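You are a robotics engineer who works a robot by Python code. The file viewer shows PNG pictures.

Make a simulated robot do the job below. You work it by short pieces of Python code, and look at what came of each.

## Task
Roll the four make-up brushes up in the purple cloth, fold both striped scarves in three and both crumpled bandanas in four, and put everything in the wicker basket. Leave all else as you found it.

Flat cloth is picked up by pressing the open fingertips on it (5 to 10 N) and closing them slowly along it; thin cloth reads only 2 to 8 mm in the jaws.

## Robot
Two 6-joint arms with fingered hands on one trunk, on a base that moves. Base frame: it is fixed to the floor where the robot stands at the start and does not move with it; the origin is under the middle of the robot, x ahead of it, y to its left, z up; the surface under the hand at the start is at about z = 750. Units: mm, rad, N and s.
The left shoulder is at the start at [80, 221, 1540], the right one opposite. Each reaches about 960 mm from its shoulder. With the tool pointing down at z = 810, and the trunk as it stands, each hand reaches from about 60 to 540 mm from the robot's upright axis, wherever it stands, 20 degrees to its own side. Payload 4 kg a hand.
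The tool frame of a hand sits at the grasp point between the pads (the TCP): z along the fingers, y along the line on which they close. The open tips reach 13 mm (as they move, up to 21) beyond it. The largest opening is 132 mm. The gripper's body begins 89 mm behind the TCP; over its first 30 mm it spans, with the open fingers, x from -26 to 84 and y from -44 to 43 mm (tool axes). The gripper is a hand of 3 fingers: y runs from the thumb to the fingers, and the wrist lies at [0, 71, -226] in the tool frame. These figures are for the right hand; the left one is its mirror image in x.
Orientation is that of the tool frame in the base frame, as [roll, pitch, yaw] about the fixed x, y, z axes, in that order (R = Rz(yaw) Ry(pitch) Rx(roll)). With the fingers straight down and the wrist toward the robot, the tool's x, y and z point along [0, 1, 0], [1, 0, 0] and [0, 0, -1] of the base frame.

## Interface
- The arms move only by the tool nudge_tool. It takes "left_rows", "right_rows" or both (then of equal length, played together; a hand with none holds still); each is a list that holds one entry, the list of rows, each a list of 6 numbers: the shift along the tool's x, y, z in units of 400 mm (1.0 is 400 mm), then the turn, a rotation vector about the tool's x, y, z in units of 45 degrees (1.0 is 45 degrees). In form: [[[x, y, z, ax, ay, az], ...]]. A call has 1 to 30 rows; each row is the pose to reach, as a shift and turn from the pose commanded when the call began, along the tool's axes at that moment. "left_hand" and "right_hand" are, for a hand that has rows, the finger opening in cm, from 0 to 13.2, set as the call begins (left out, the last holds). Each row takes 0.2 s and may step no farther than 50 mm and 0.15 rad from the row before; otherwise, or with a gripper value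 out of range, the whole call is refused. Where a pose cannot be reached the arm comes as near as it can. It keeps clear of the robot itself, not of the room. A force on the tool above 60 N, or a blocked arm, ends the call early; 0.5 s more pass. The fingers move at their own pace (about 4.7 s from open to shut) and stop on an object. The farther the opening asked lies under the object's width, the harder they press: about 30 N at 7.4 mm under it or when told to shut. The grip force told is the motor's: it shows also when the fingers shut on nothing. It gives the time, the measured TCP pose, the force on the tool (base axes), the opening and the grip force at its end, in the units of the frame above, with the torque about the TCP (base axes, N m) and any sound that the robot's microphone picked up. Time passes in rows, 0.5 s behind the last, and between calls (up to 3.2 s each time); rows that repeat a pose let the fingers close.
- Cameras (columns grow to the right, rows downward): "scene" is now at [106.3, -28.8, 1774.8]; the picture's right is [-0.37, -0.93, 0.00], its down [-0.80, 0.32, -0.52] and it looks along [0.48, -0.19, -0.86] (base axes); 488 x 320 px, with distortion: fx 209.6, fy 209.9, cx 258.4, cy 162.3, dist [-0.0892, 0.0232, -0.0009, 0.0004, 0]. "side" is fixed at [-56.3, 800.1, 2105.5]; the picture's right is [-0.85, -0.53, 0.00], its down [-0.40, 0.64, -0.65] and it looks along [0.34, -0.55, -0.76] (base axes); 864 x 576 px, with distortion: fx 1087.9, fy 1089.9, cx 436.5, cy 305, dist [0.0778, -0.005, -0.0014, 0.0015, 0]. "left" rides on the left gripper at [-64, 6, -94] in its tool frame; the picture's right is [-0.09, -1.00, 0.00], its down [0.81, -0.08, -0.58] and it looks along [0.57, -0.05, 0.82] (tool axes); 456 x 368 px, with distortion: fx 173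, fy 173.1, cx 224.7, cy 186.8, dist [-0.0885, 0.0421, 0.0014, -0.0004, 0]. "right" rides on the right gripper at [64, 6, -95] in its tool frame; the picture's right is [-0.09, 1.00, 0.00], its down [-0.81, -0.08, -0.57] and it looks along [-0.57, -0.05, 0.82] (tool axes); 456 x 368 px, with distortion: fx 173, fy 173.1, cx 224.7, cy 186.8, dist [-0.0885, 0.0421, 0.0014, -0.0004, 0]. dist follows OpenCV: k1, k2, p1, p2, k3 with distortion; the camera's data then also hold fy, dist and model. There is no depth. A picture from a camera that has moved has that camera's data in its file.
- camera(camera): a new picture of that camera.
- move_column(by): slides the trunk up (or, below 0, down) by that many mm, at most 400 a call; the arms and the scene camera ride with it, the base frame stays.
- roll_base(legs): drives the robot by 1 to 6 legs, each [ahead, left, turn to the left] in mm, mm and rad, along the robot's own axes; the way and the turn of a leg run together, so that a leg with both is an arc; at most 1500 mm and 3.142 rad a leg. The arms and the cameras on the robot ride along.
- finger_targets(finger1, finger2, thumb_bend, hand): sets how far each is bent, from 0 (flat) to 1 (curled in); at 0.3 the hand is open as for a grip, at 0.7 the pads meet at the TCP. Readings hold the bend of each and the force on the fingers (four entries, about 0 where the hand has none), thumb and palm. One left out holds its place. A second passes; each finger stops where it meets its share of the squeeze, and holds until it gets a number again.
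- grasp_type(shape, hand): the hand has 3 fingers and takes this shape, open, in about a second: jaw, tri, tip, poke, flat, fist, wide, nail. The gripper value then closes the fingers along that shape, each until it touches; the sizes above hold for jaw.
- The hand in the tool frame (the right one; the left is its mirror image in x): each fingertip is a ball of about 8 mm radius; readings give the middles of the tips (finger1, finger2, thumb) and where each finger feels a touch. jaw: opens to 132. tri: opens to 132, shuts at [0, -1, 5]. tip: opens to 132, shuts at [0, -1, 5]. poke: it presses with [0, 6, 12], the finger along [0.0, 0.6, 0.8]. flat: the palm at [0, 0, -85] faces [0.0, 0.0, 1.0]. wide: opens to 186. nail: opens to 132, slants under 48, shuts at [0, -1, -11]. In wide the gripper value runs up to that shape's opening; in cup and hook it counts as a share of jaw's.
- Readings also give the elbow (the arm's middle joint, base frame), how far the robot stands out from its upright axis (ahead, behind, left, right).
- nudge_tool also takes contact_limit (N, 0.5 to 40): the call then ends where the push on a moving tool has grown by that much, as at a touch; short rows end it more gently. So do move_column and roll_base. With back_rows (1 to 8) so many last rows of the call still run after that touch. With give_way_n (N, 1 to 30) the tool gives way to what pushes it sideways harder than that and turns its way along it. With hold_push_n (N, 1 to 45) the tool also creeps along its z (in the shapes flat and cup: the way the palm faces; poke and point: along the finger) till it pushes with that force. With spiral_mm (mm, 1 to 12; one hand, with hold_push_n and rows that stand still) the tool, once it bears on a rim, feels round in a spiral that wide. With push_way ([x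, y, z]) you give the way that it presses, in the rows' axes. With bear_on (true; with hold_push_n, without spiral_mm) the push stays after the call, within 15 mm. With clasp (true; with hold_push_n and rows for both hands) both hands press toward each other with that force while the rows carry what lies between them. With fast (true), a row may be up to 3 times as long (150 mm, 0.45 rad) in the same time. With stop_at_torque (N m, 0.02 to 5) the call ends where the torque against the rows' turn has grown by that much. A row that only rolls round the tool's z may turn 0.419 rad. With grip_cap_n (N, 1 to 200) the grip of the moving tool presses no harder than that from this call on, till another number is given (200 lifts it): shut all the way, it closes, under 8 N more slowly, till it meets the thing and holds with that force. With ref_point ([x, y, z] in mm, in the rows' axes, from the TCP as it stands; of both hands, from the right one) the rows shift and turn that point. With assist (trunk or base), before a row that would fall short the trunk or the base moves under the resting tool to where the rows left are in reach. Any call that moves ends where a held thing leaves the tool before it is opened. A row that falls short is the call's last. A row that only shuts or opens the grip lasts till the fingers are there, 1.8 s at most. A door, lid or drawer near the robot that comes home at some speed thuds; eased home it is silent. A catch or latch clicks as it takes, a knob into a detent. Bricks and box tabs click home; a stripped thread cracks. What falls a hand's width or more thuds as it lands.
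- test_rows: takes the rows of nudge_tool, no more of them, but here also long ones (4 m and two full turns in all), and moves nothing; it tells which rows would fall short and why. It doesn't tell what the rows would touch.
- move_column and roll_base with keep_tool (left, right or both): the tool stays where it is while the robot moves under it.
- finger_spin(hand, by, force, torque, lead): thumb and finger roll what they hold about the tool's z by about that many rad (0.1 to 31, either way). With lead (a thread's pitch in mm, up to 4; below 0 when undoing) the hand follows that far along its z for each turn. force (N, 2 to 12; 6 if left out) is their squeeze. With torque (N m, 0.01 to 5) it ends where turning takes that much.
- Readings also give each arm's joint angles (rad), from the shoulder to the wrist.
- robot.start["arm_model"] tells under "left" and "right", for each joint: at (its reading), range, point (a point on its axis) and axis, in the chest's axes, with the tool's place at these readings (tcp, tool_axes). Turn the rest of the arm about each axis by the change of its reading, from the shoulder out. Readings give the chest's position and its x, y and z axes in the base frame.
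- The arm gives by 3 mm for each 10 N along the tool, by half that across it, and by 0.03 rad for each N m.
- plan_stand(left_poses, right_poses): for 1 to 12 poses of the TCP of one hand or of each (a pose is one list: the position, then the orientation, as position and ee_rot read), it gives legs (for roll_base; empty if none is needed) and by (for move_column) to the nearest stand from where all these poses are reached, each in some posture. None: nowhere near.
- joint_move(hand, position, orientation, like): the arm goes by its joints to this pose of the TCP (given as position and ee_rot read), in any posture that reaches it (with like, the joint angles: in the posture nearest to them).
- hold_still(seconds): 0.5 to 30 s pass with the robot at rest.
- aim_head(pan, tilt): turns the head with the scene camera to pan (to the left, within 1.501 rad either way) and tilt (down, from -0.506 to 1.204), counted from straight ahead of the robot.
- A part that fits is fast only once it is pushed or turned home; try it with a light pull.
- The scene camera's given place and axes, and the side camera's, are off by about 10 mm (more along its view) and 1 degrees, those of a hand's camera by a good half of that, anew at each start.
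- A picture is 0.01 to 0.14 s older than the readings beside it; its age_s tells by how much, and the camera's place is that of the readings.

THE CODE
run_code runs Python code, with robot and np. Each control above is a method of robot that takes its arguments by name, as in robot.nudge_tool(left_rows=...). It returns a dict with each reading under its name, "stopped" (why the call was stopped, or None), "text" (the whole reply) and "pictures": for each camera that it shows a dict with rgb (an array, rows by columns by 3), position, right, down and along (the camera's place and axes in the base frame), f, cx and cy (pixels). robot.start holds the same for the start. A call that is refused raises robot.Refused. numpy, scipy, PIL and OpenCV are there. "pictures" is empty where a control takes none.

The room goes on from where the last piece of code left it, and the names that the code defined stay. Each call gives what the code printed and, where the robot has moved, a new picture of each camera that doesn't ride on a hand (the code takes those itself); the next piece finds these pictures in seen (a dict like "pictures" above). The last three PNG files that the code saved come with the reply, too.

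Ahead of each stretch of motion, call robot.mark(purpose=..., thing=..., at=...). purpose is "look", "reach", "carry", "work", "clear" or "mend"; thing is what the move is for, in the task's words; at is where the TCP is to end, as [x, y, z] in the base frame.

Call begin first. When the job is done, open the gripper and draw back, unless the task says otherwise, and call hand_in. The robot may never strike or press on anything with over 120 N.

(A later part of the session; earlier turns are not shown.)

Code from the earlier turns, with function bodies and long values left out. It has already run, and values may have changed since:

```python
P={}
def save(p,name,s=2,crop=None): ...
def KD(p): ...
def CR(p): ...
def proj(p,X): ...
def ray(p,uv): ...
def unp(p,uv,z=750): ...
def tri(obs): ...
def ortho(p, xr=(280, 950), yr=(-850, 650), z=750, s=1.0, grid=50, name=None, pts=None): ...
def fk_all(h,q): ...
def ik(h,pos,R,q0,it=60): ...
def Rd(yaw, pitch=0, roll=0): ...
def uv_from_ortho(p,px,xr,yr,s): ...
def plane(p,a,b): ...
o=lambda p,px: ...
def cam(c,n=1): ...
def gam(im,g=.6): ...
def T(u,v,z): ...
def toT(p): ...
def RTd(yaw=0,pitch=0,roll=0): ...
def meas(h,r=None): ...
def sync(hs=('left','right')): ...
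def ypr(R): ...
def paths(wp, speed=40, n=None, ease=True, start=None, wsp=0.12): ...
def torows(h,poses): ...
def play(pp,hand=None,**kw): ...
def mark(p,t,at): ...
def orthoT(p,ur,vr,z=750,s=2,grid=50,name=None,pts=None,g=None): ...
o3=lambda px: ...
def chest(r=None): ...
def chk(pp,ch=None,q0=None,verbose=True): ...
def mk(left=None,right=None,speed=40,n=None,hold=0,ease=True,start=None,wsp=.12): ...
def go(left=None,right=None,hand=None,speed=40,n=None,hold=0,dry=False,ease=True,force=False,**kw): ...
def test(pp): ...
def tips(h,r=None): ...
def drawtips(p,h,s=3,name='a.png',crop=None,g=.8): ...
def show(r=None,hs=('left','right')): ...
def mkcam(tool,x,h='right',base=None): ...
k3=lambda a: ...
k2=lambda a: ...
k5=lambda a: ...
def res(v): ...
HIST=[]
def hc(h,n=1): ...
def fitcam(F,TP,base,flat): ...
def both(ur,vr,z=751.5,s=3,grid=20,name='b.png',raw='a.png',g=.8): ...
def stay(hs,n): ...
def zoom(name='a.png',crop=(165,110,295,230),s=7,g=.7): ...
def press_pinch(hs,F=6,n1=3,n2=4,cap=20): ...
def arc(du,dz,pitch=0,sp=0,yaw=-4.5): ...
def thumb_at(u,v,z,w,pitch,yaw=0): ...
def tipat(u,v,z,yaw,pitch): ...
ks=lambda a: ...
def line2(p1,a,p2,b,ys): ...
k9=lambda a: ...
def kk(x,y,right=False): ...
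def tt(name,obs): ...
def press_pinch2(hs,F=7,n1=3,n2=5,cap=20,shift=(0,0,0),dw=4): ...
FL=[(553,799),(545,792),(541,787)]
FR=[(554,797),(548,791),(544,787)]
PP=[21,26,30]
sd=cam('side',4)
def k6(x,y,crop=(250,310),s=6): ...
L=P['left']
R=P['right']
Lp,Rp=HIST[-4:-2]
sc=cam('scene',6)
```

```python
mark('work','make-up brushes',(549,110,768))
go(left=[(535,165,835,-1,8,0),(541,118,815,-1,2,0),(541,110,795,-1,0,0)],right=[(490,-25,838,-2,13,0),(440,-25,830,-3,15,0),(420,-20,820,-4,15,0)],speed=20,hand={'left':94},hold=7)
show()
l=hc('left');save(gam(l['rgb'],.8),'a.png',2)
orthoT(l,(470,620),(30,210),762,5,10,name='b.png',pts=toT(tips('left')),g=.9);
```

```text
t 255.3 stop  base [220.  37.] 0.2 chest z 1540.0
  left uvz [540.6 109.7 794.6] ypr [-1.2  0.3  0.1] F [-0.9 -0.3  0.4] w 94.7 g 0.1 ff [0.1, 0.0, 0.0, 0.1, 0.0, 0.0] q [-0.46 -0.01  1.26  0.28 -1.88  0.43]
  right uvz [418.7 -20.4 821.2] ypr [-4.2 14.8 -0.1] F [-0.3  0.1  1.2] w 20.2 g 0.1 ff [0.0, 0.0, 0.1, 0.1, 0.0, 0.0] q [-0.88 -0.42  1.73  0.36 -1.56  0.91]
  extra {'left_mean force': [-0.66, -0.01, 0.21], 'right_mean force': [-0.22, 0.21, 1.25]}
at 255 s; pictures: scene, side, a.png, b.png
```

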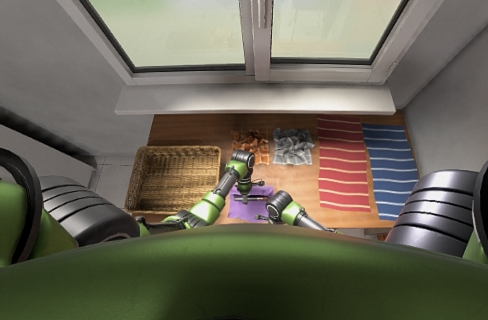

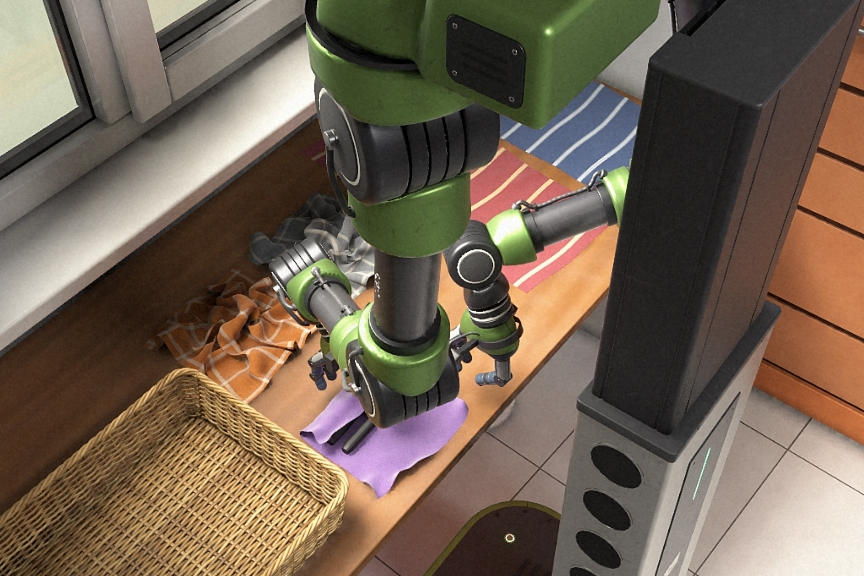

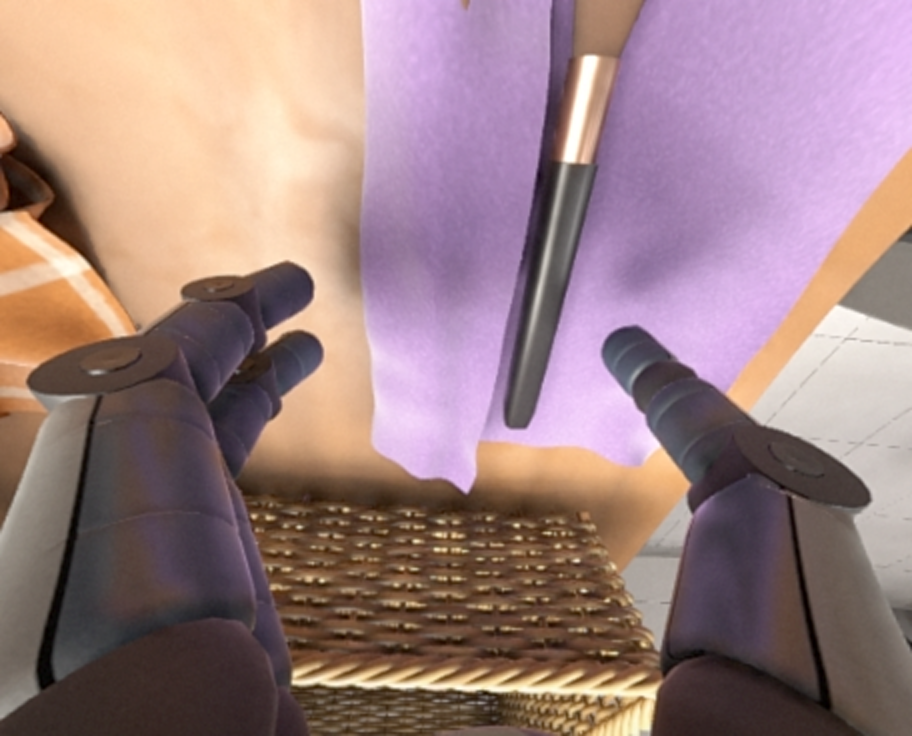

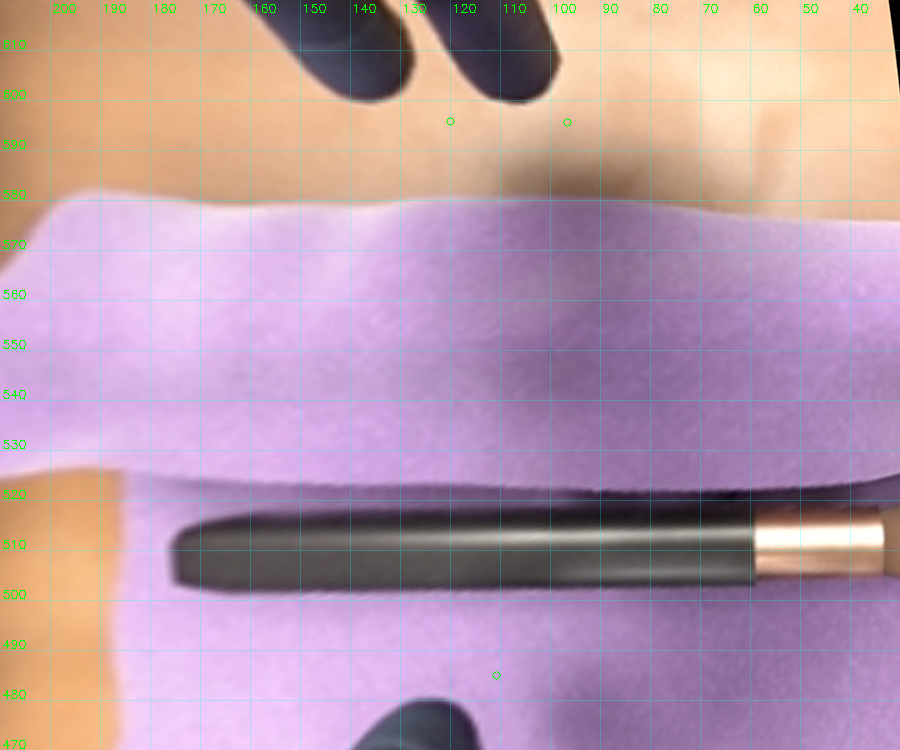

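```python
go(left=[(541,110,767.5,-1,0,0)],speed=12)
go(left=[(544,110,767.5,-1,0,0),(548,110,767.5,-1,0,0)],n=8,ease=False,hand={'left':43},grip_cap_n=8,hold=2)
show(hs=['left'])
l=hc('left');r=hc('right');both(None,None)
orthoT(l,(470,620),(30,210),772,5,10,name='b.png',pts=toT(tips('left')),g=.9);
sd=cam('side',4);save(sd['rgb'],'c.png',6,crop=(250,310,480,500))
```

```text
t 261.1 stop  base [220.  37.] 0.2 chest z 1540.0
  left uvz [547.7 110.6 767. ] ypr [-1.2  0.3  0.1] F [-0.8 -0.1  0.3] w 42.4 g 0.0 ff [0.3, 0.4, 0.0, 0.1, 0.8, 0.0] q [-0.45  0.04  1.11  0.27 -1.79  0.39]
  extra {'left_mean force': [-0.91, -0.24, 0.05], 'left_touch': [[-11.3, 22.2, 6.0], [12.8, 22.5, 7.0], [0.1, -22.6, 6.1]], 'right_mean force': [-0.27, 0.16, 1.34]}
at 262 s; pictures: scene, side, a.png, b.png, c.png
```

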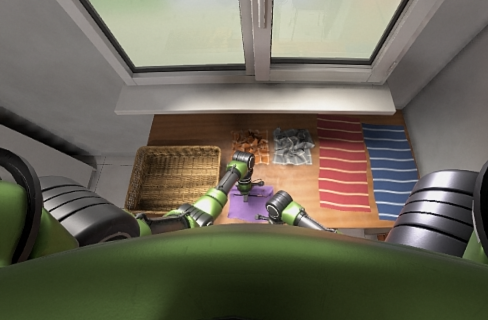

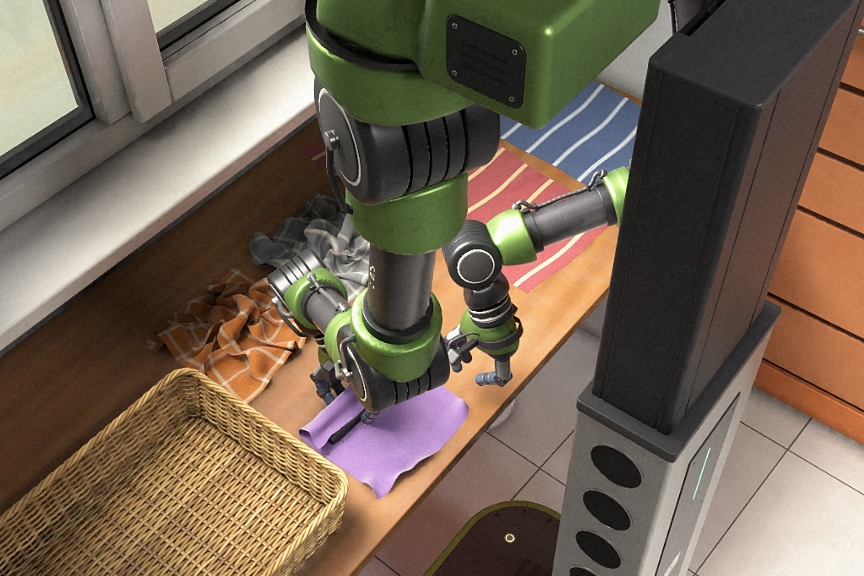

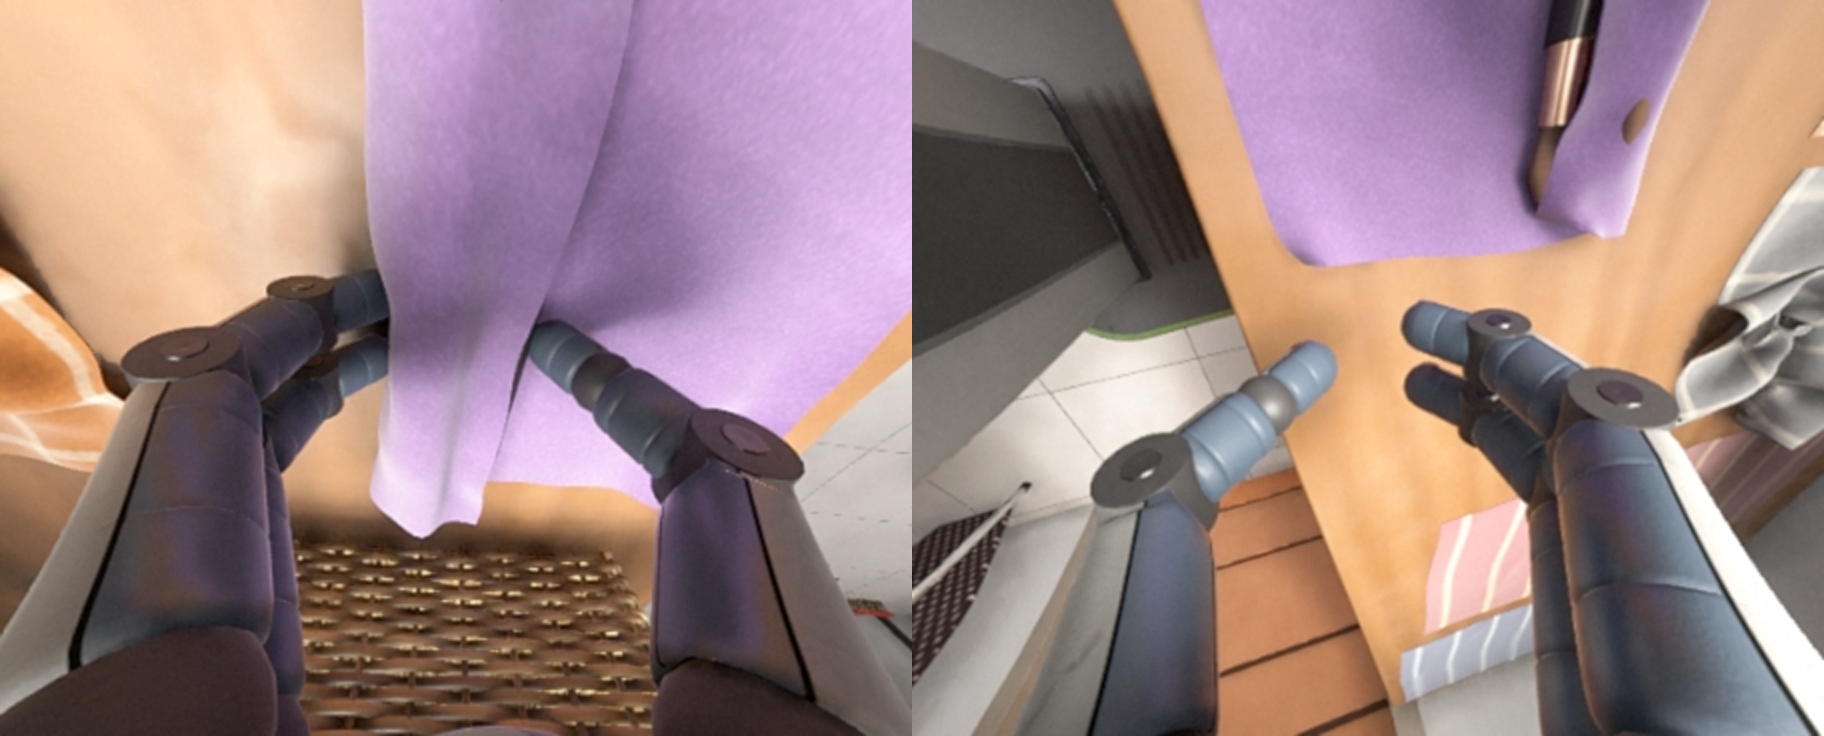

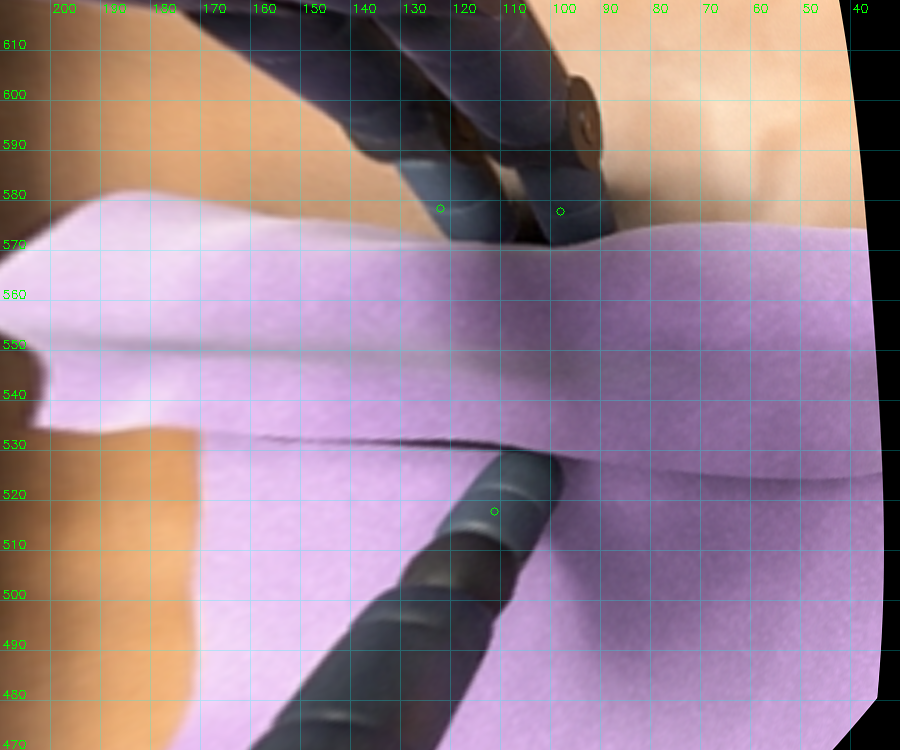

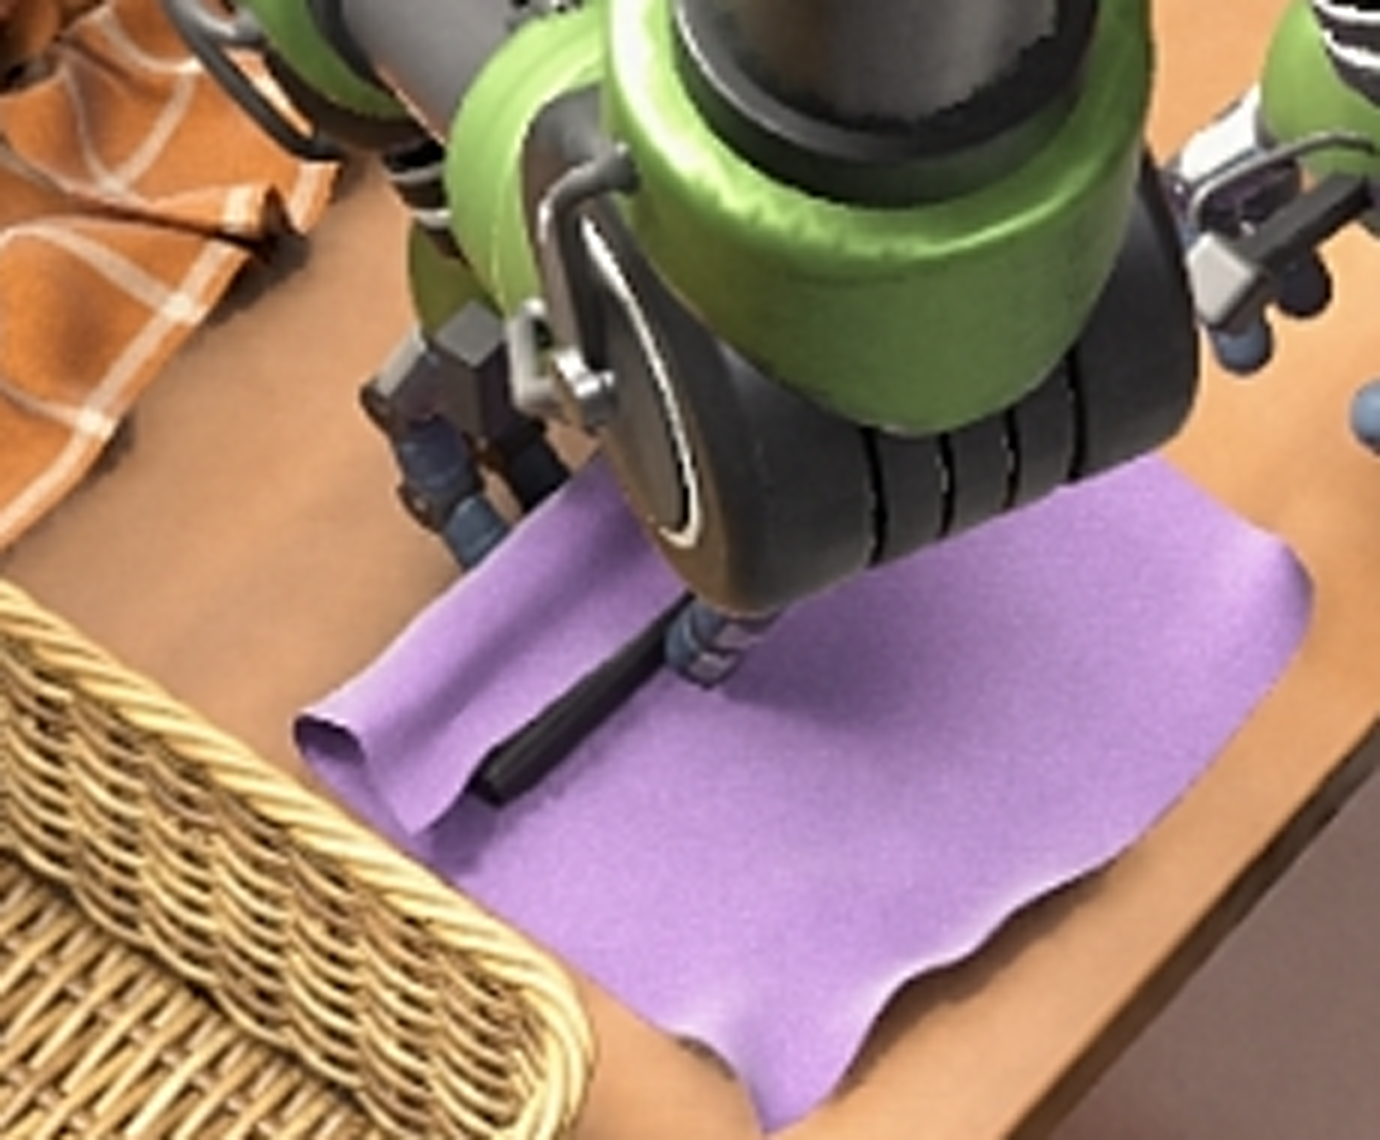

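```python
play(stay(['left'],3),hand={'left':62})
mark('reach','purple cloth',(428,188,797))
go(left=[(547,110.5,785,-1,0,0),(543,115,810,-1,1,0),(500,160,825,-3,3,0)],right=[(419,-18,819,-4,13,0),(418,-14,815,-4,10,0),(417,-8,812,-4,7,0)],speed=22)
go(left=[(455,182,815,-5,3,0),(428,188,795,-6,1,0)],right=[(415,0,805,-3,4,0),(413,7,795,-2,1,0)],speed=16,hand={'left':22,'right':22},hold=3)
show()
both((380,600),((90,230),(-40,100)),z=753,s=3.7,grid=10)
```

```text
t 267.3 stop  base [220.  37.] 0.2 chest z 1540.0
  left uvz [427.2 189.4 794.1] ypr [-6.   1.4 -0. ] F [-0.9 -0.6  1.1] w 22.7 g 0.1 ff [0.1, 0.0, 0.0, 0.1, 0.0, 0.1] q [-0.39 -0.37  1.58  0.18 -1.87  0.27]
  right uvz [411.4   6.4 796. ] ypr [-2.4  1.1 -0. ] F [-0.8 -0.4 -0.2] w 21.0 g 0.1 ff [0.0, 0.0, 0.0, 0.0, 0.0, 0.0] q [-0.81 -0.25  1.5   0.5  -1.72  0.81]
  extra {'left_mean force': [-0.66, -0.43, 0.6], 'right_mean force': [-0.94, -0.48, -0.06]}
at 267 s; pictures: scene, side, a.png, b.png
```

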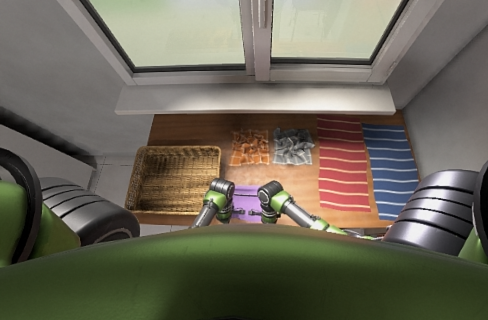

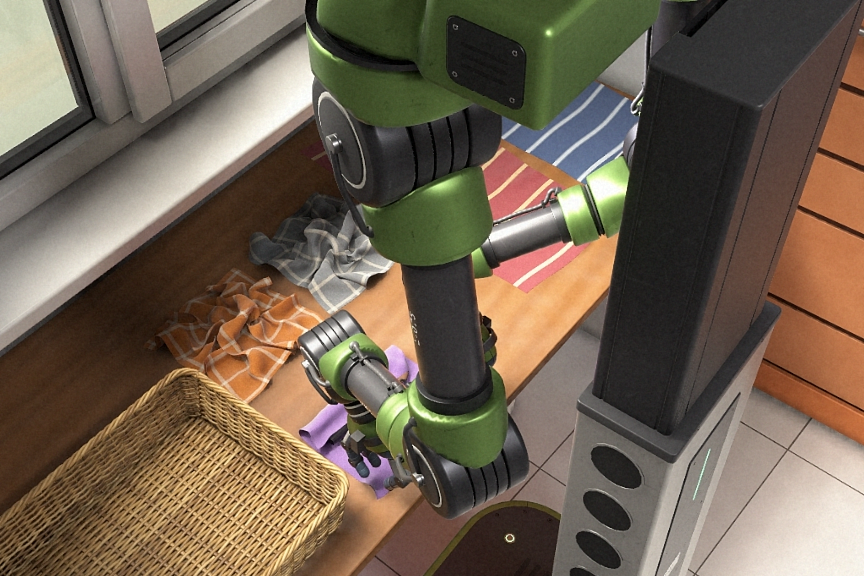

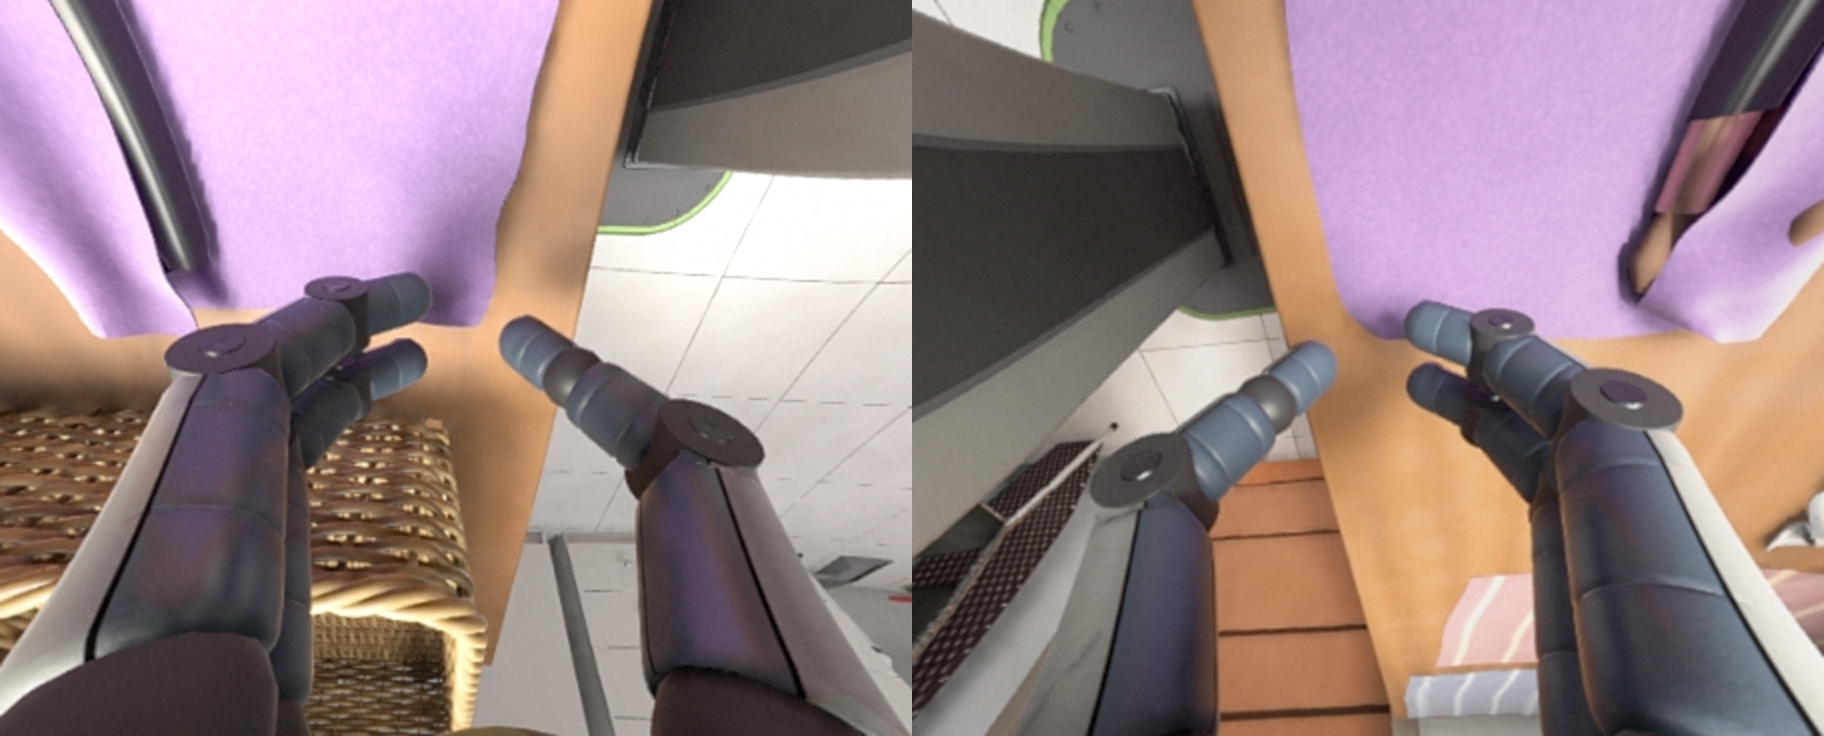

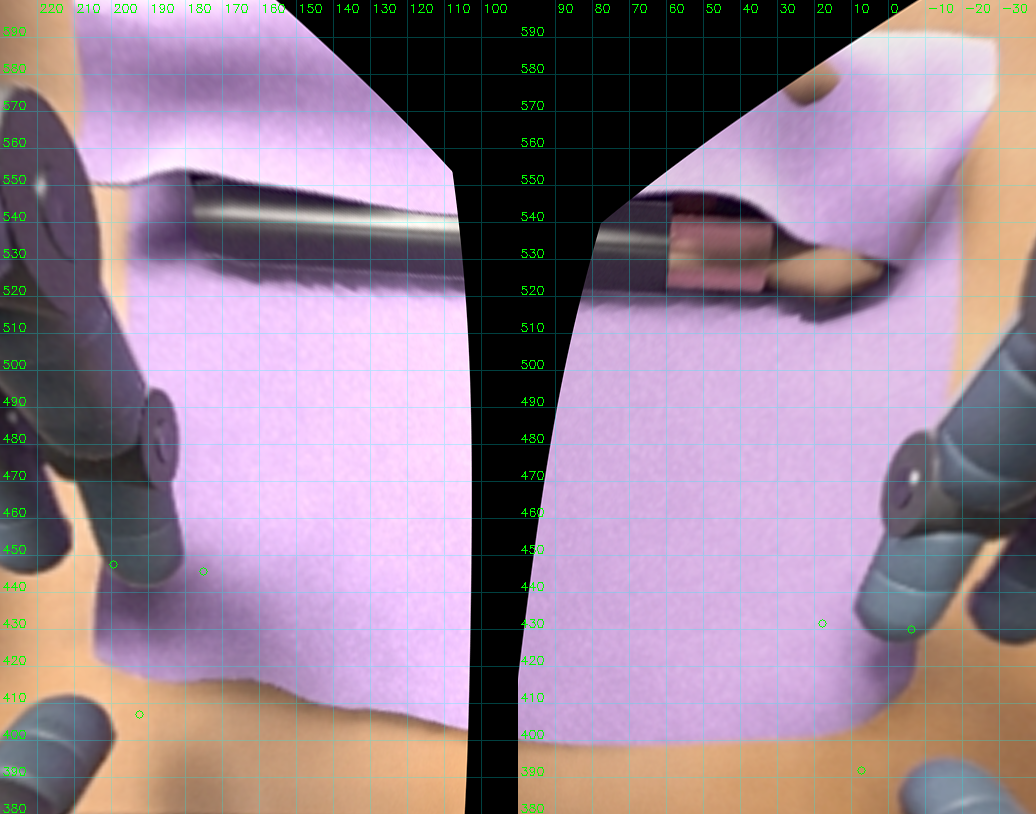

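```python
go(left=[(426.5,189,780,-5,0,0),(426.5,189,766.5,-5,0,0)],right=[(412,8,780,-2,0,0),(412,8,766.5,-2,0,0)],speed=11)
press_pinch2(['left','right'],F=7,shift=(8,-.5,0),dw=3)
both((380,600),((90,230),(-40,100)),z=753,s=3.7,grid=10)
```

```text
t 271.7 stop  base [220.  37.] 0.2 chest z 1540.1
  left uvz [433.  189.5 765.7] ypr [-5.  -0.1 -0.1] F [-2.3 -0.1  8.4] w 0.0 g 14.3 ff [0.0, 0.0, 0.0, 0.0, 7.4, 0.1] q [-0.36 -0.3   1.43  0.18 -1.81  0.24]
  right uvz [416.9   7.5 766. ] ypr [-2.  -0.1  0. ] F [-5.3 -0.2 11. ] w 0.0 g 13.9 ff [0.0, 0.1, 0.0, 0.1, 12.3, 0.0] q [-0.78 -0.18  1.34  0.49 -1.66  0.73]
  extra {'left_mean force': [-3.19, 0.41, 8.66], 'left_touch': [None, None, [0.8, -4.8, 12.3]], 'right_mean force': [-3.89, 0.6, 8.25], 'right_touch': [None, None, [-0.2, -5.7, 14.2]]}
at 272 s; pictures: scene, side, a.png, b.png
```

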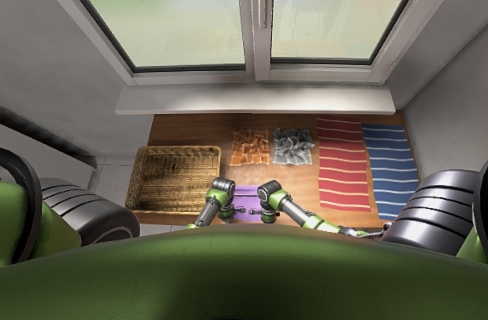

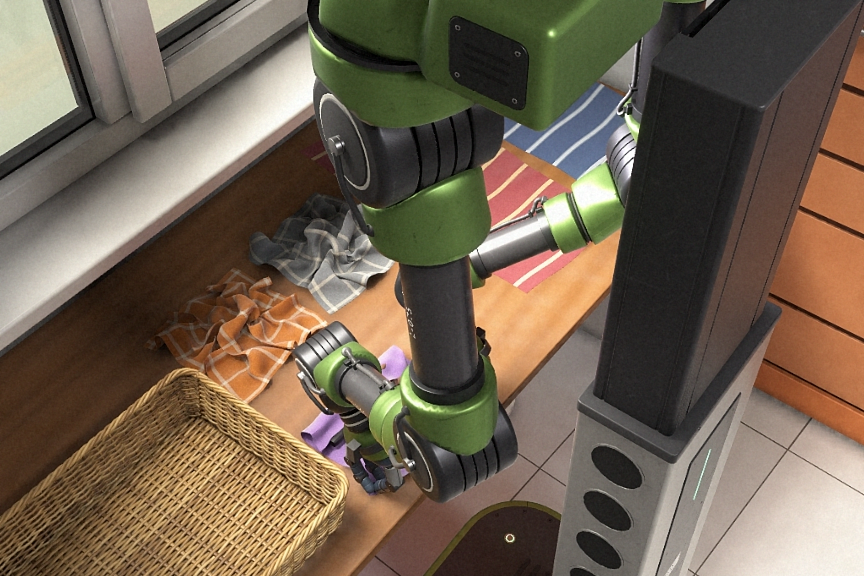

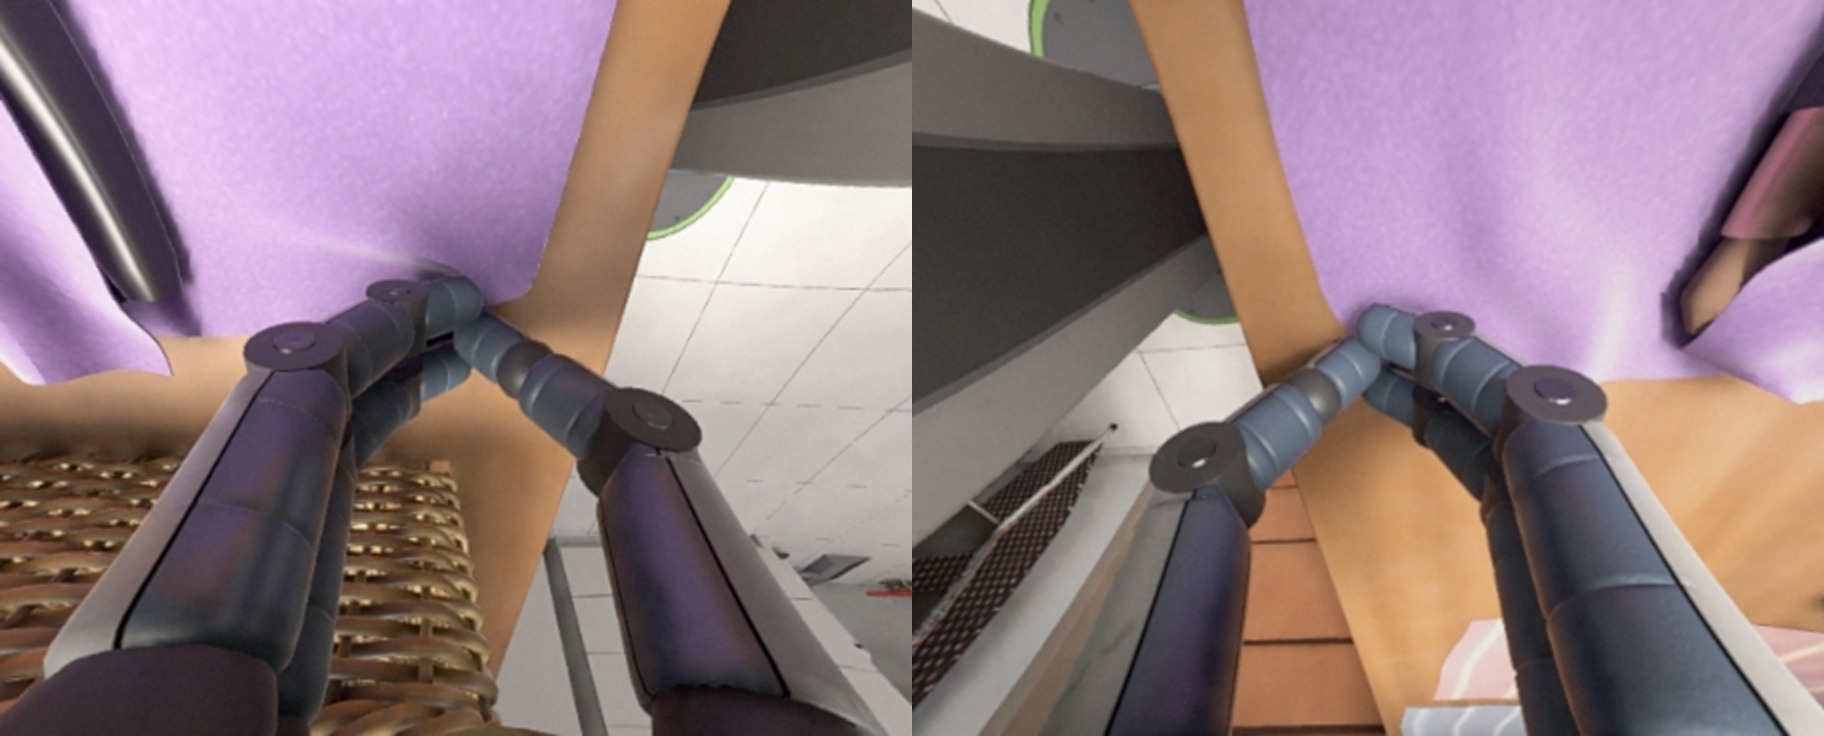

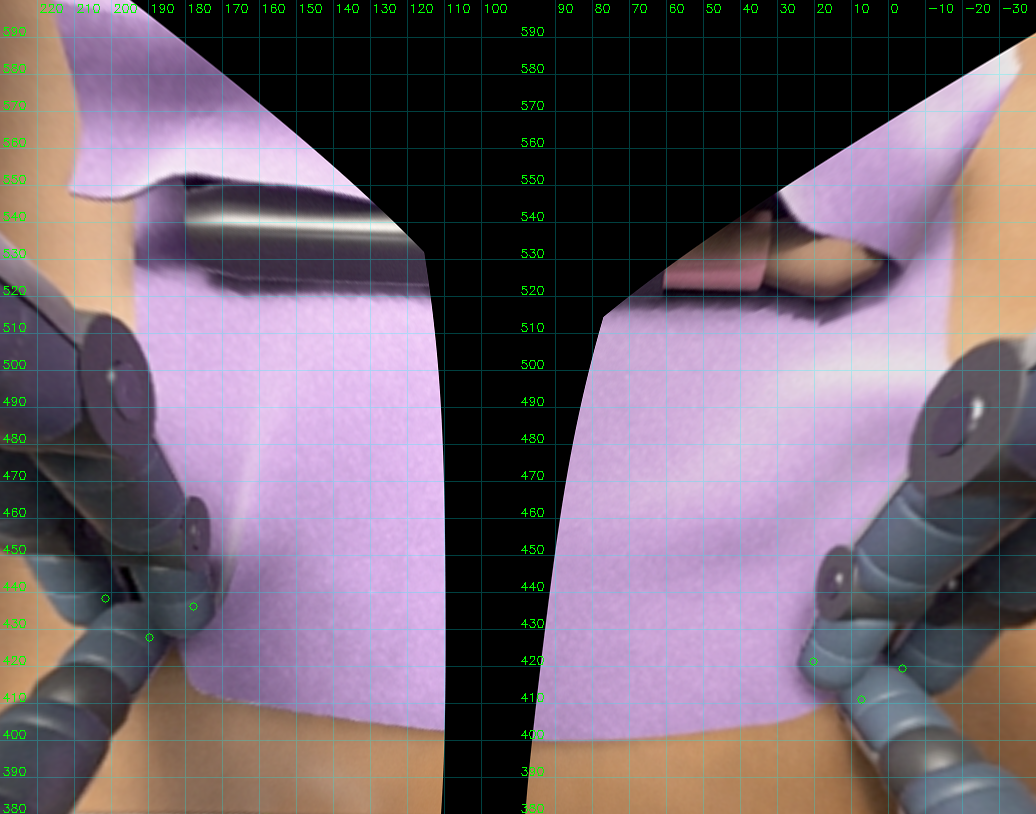

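```python
mark('work','purple cloth',(595,182,781))
go(left=[(434,189.3,774,-5,0,0),(436,189,784,-5,0,0)],right=[(418,7.7,774,-2,0,0),(420,8,784,-2,0,0)],speed=7,hold=1)
show()
both(None,None);zoom('b.png',crop=(165,90,315,220),s=6)
```

```text
t 273.6 stop  base [220.  37.] 0.2 chest z 1540.0
  left uvz [436.9 189.5 783.7] ypr [-5. -0.  0.] F [-1.3 -0.2  0. ] w 0.0 g 3.1 ff [0.0, 0.0, 0.1, 0.1, 0.1, 0.0] q [-0.36 -0.32  1.51  0.18 -1.87  0.26]
  right uvz [421.5   7.4 783.3] ypr [-2.   0.1 -0.1] F [-0.4 -0.4 -0.8] w 0.0 g 3.1 ff [0.0, 0.1, 0.1, 0.0, 0.1, 0.1] q [-0.77 -0.21  1.42  0.49 -1.72  0.76]
at 274 s; pictures: scene, side, a.png, b.png
```

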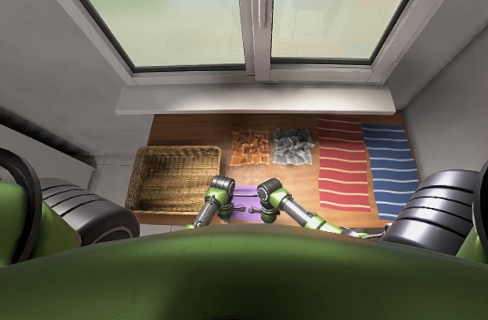

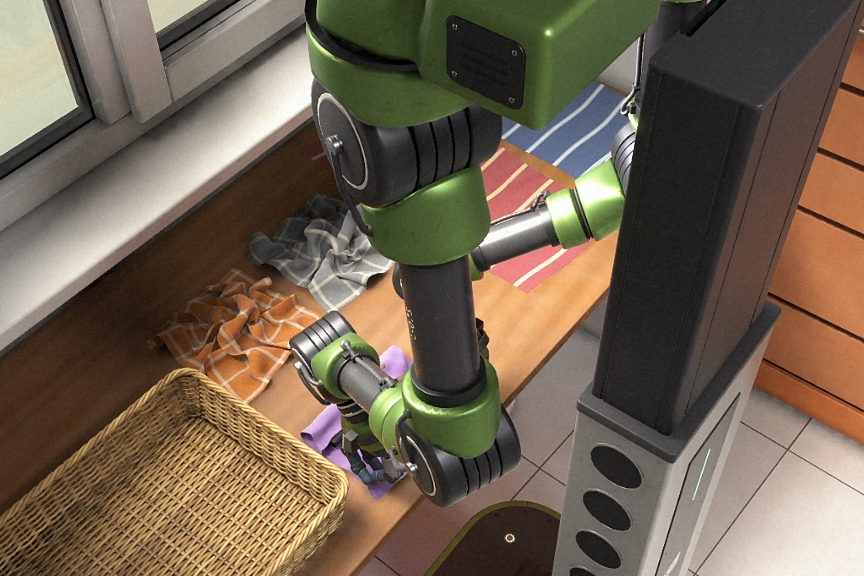

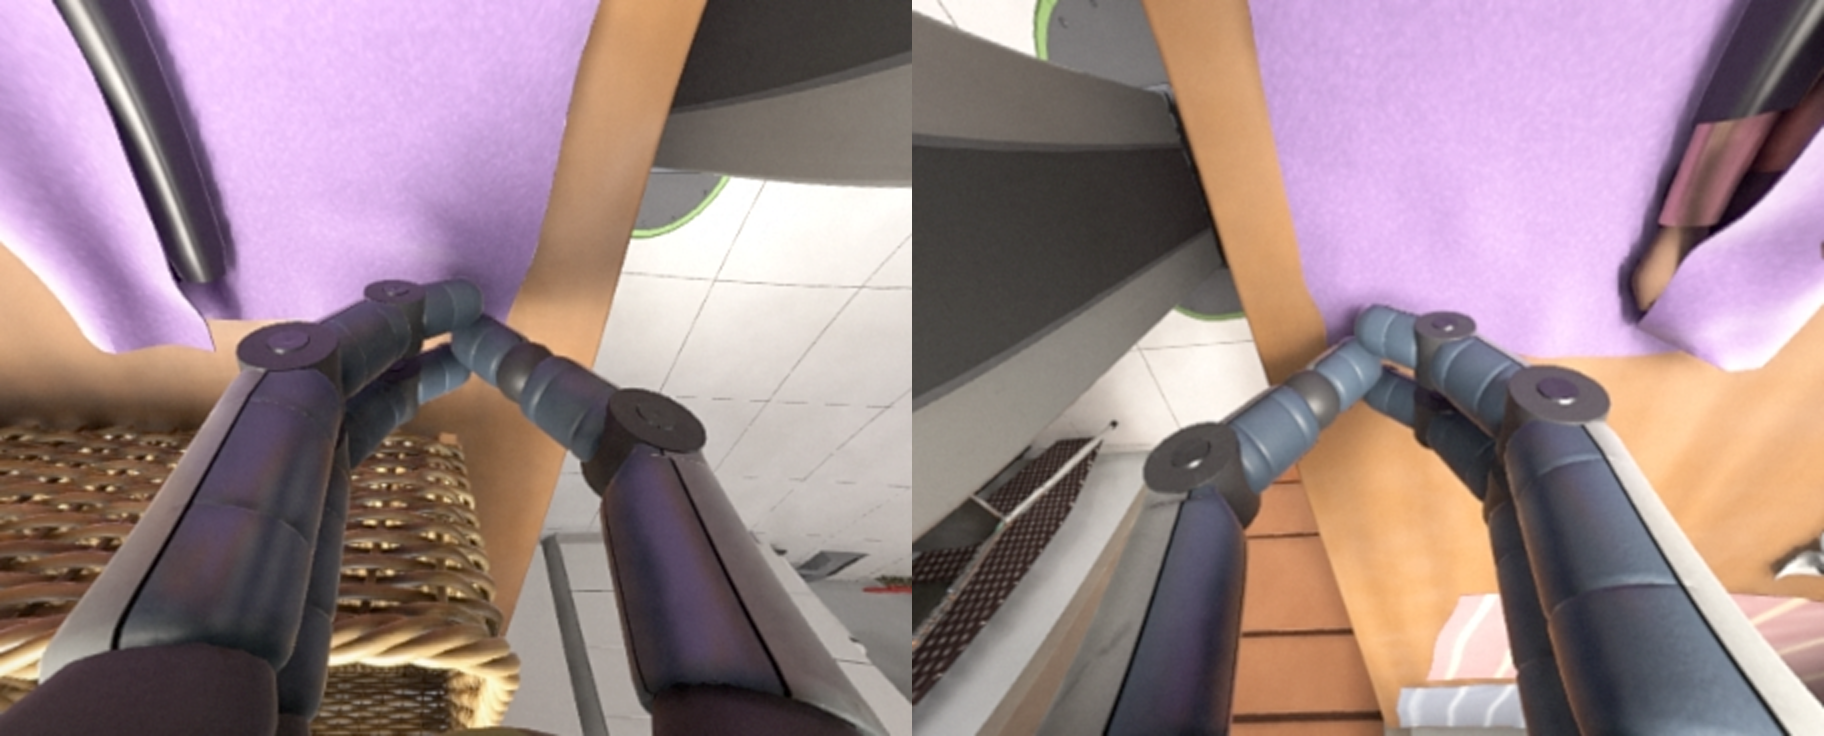

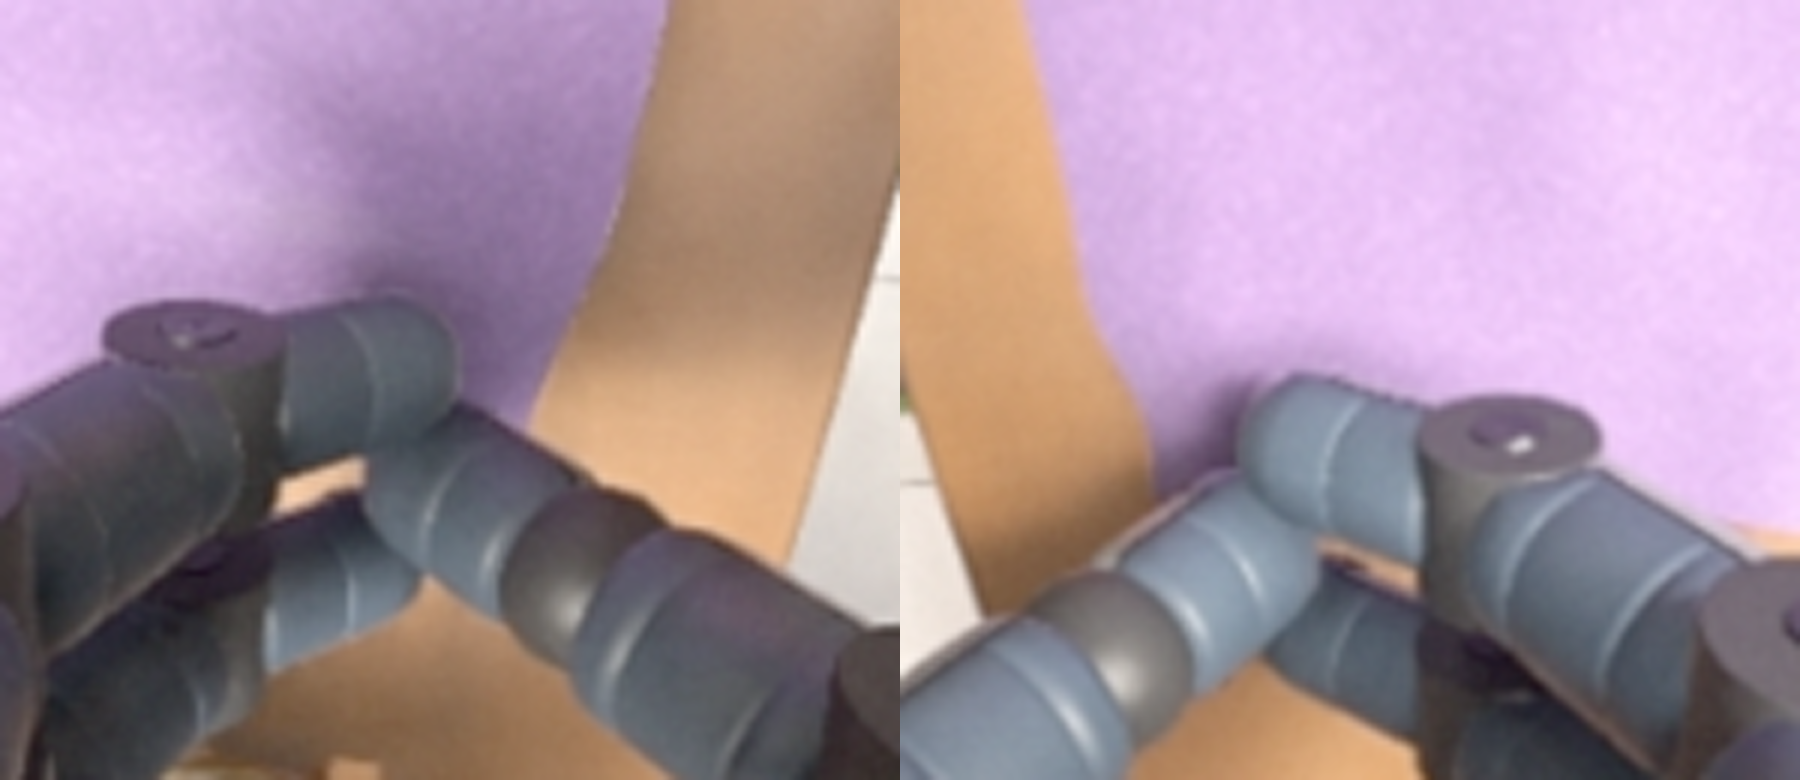

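```python
mark('mend','purple cloth',(428,188,766))
go(left=[(430,188,783,-5,-2,0)],right=[(414,8,783,-3,-2,0)],n=3,hand={'left':24,'right':24},hold=3)
show()
both((380,500),((140,230),(-40,60)),z=752,s=5.5,grid=10)
```

```text
t 275.2 stop  base [220.  37.] 0.2 chest z 1540.0
  left uvz [430.8 188.2 783. ] ypr [-5.1 -1.7 -0. ] F [-0.4  0.4 -1. ] w 22.9 g 0.1 ff [0.1, 0.1, 0.0, 0.1, 0.0, 0.1] q [-0.36 -0.31  1.5   0.19 -1.88  0.26]
  right uvz [415.4   7.9 781.9] ypr [-2.9 -1.8 -0.1] F [-1.   0.6 -0.4] w 24.4 g 0.1 ff [0.0, 0.1, 0.1, 0.1, 0.0, 0.1] q [-0.77 -0.2   1.4   0.52 -1.72  0.77]
  extra {'left_mean force': [-0.28, 0.42, -0.95], 'right_mean force': [-0.85, 0.57, -0.22]}
at 275 s; pictures: scene, side, a.png, b.png
```

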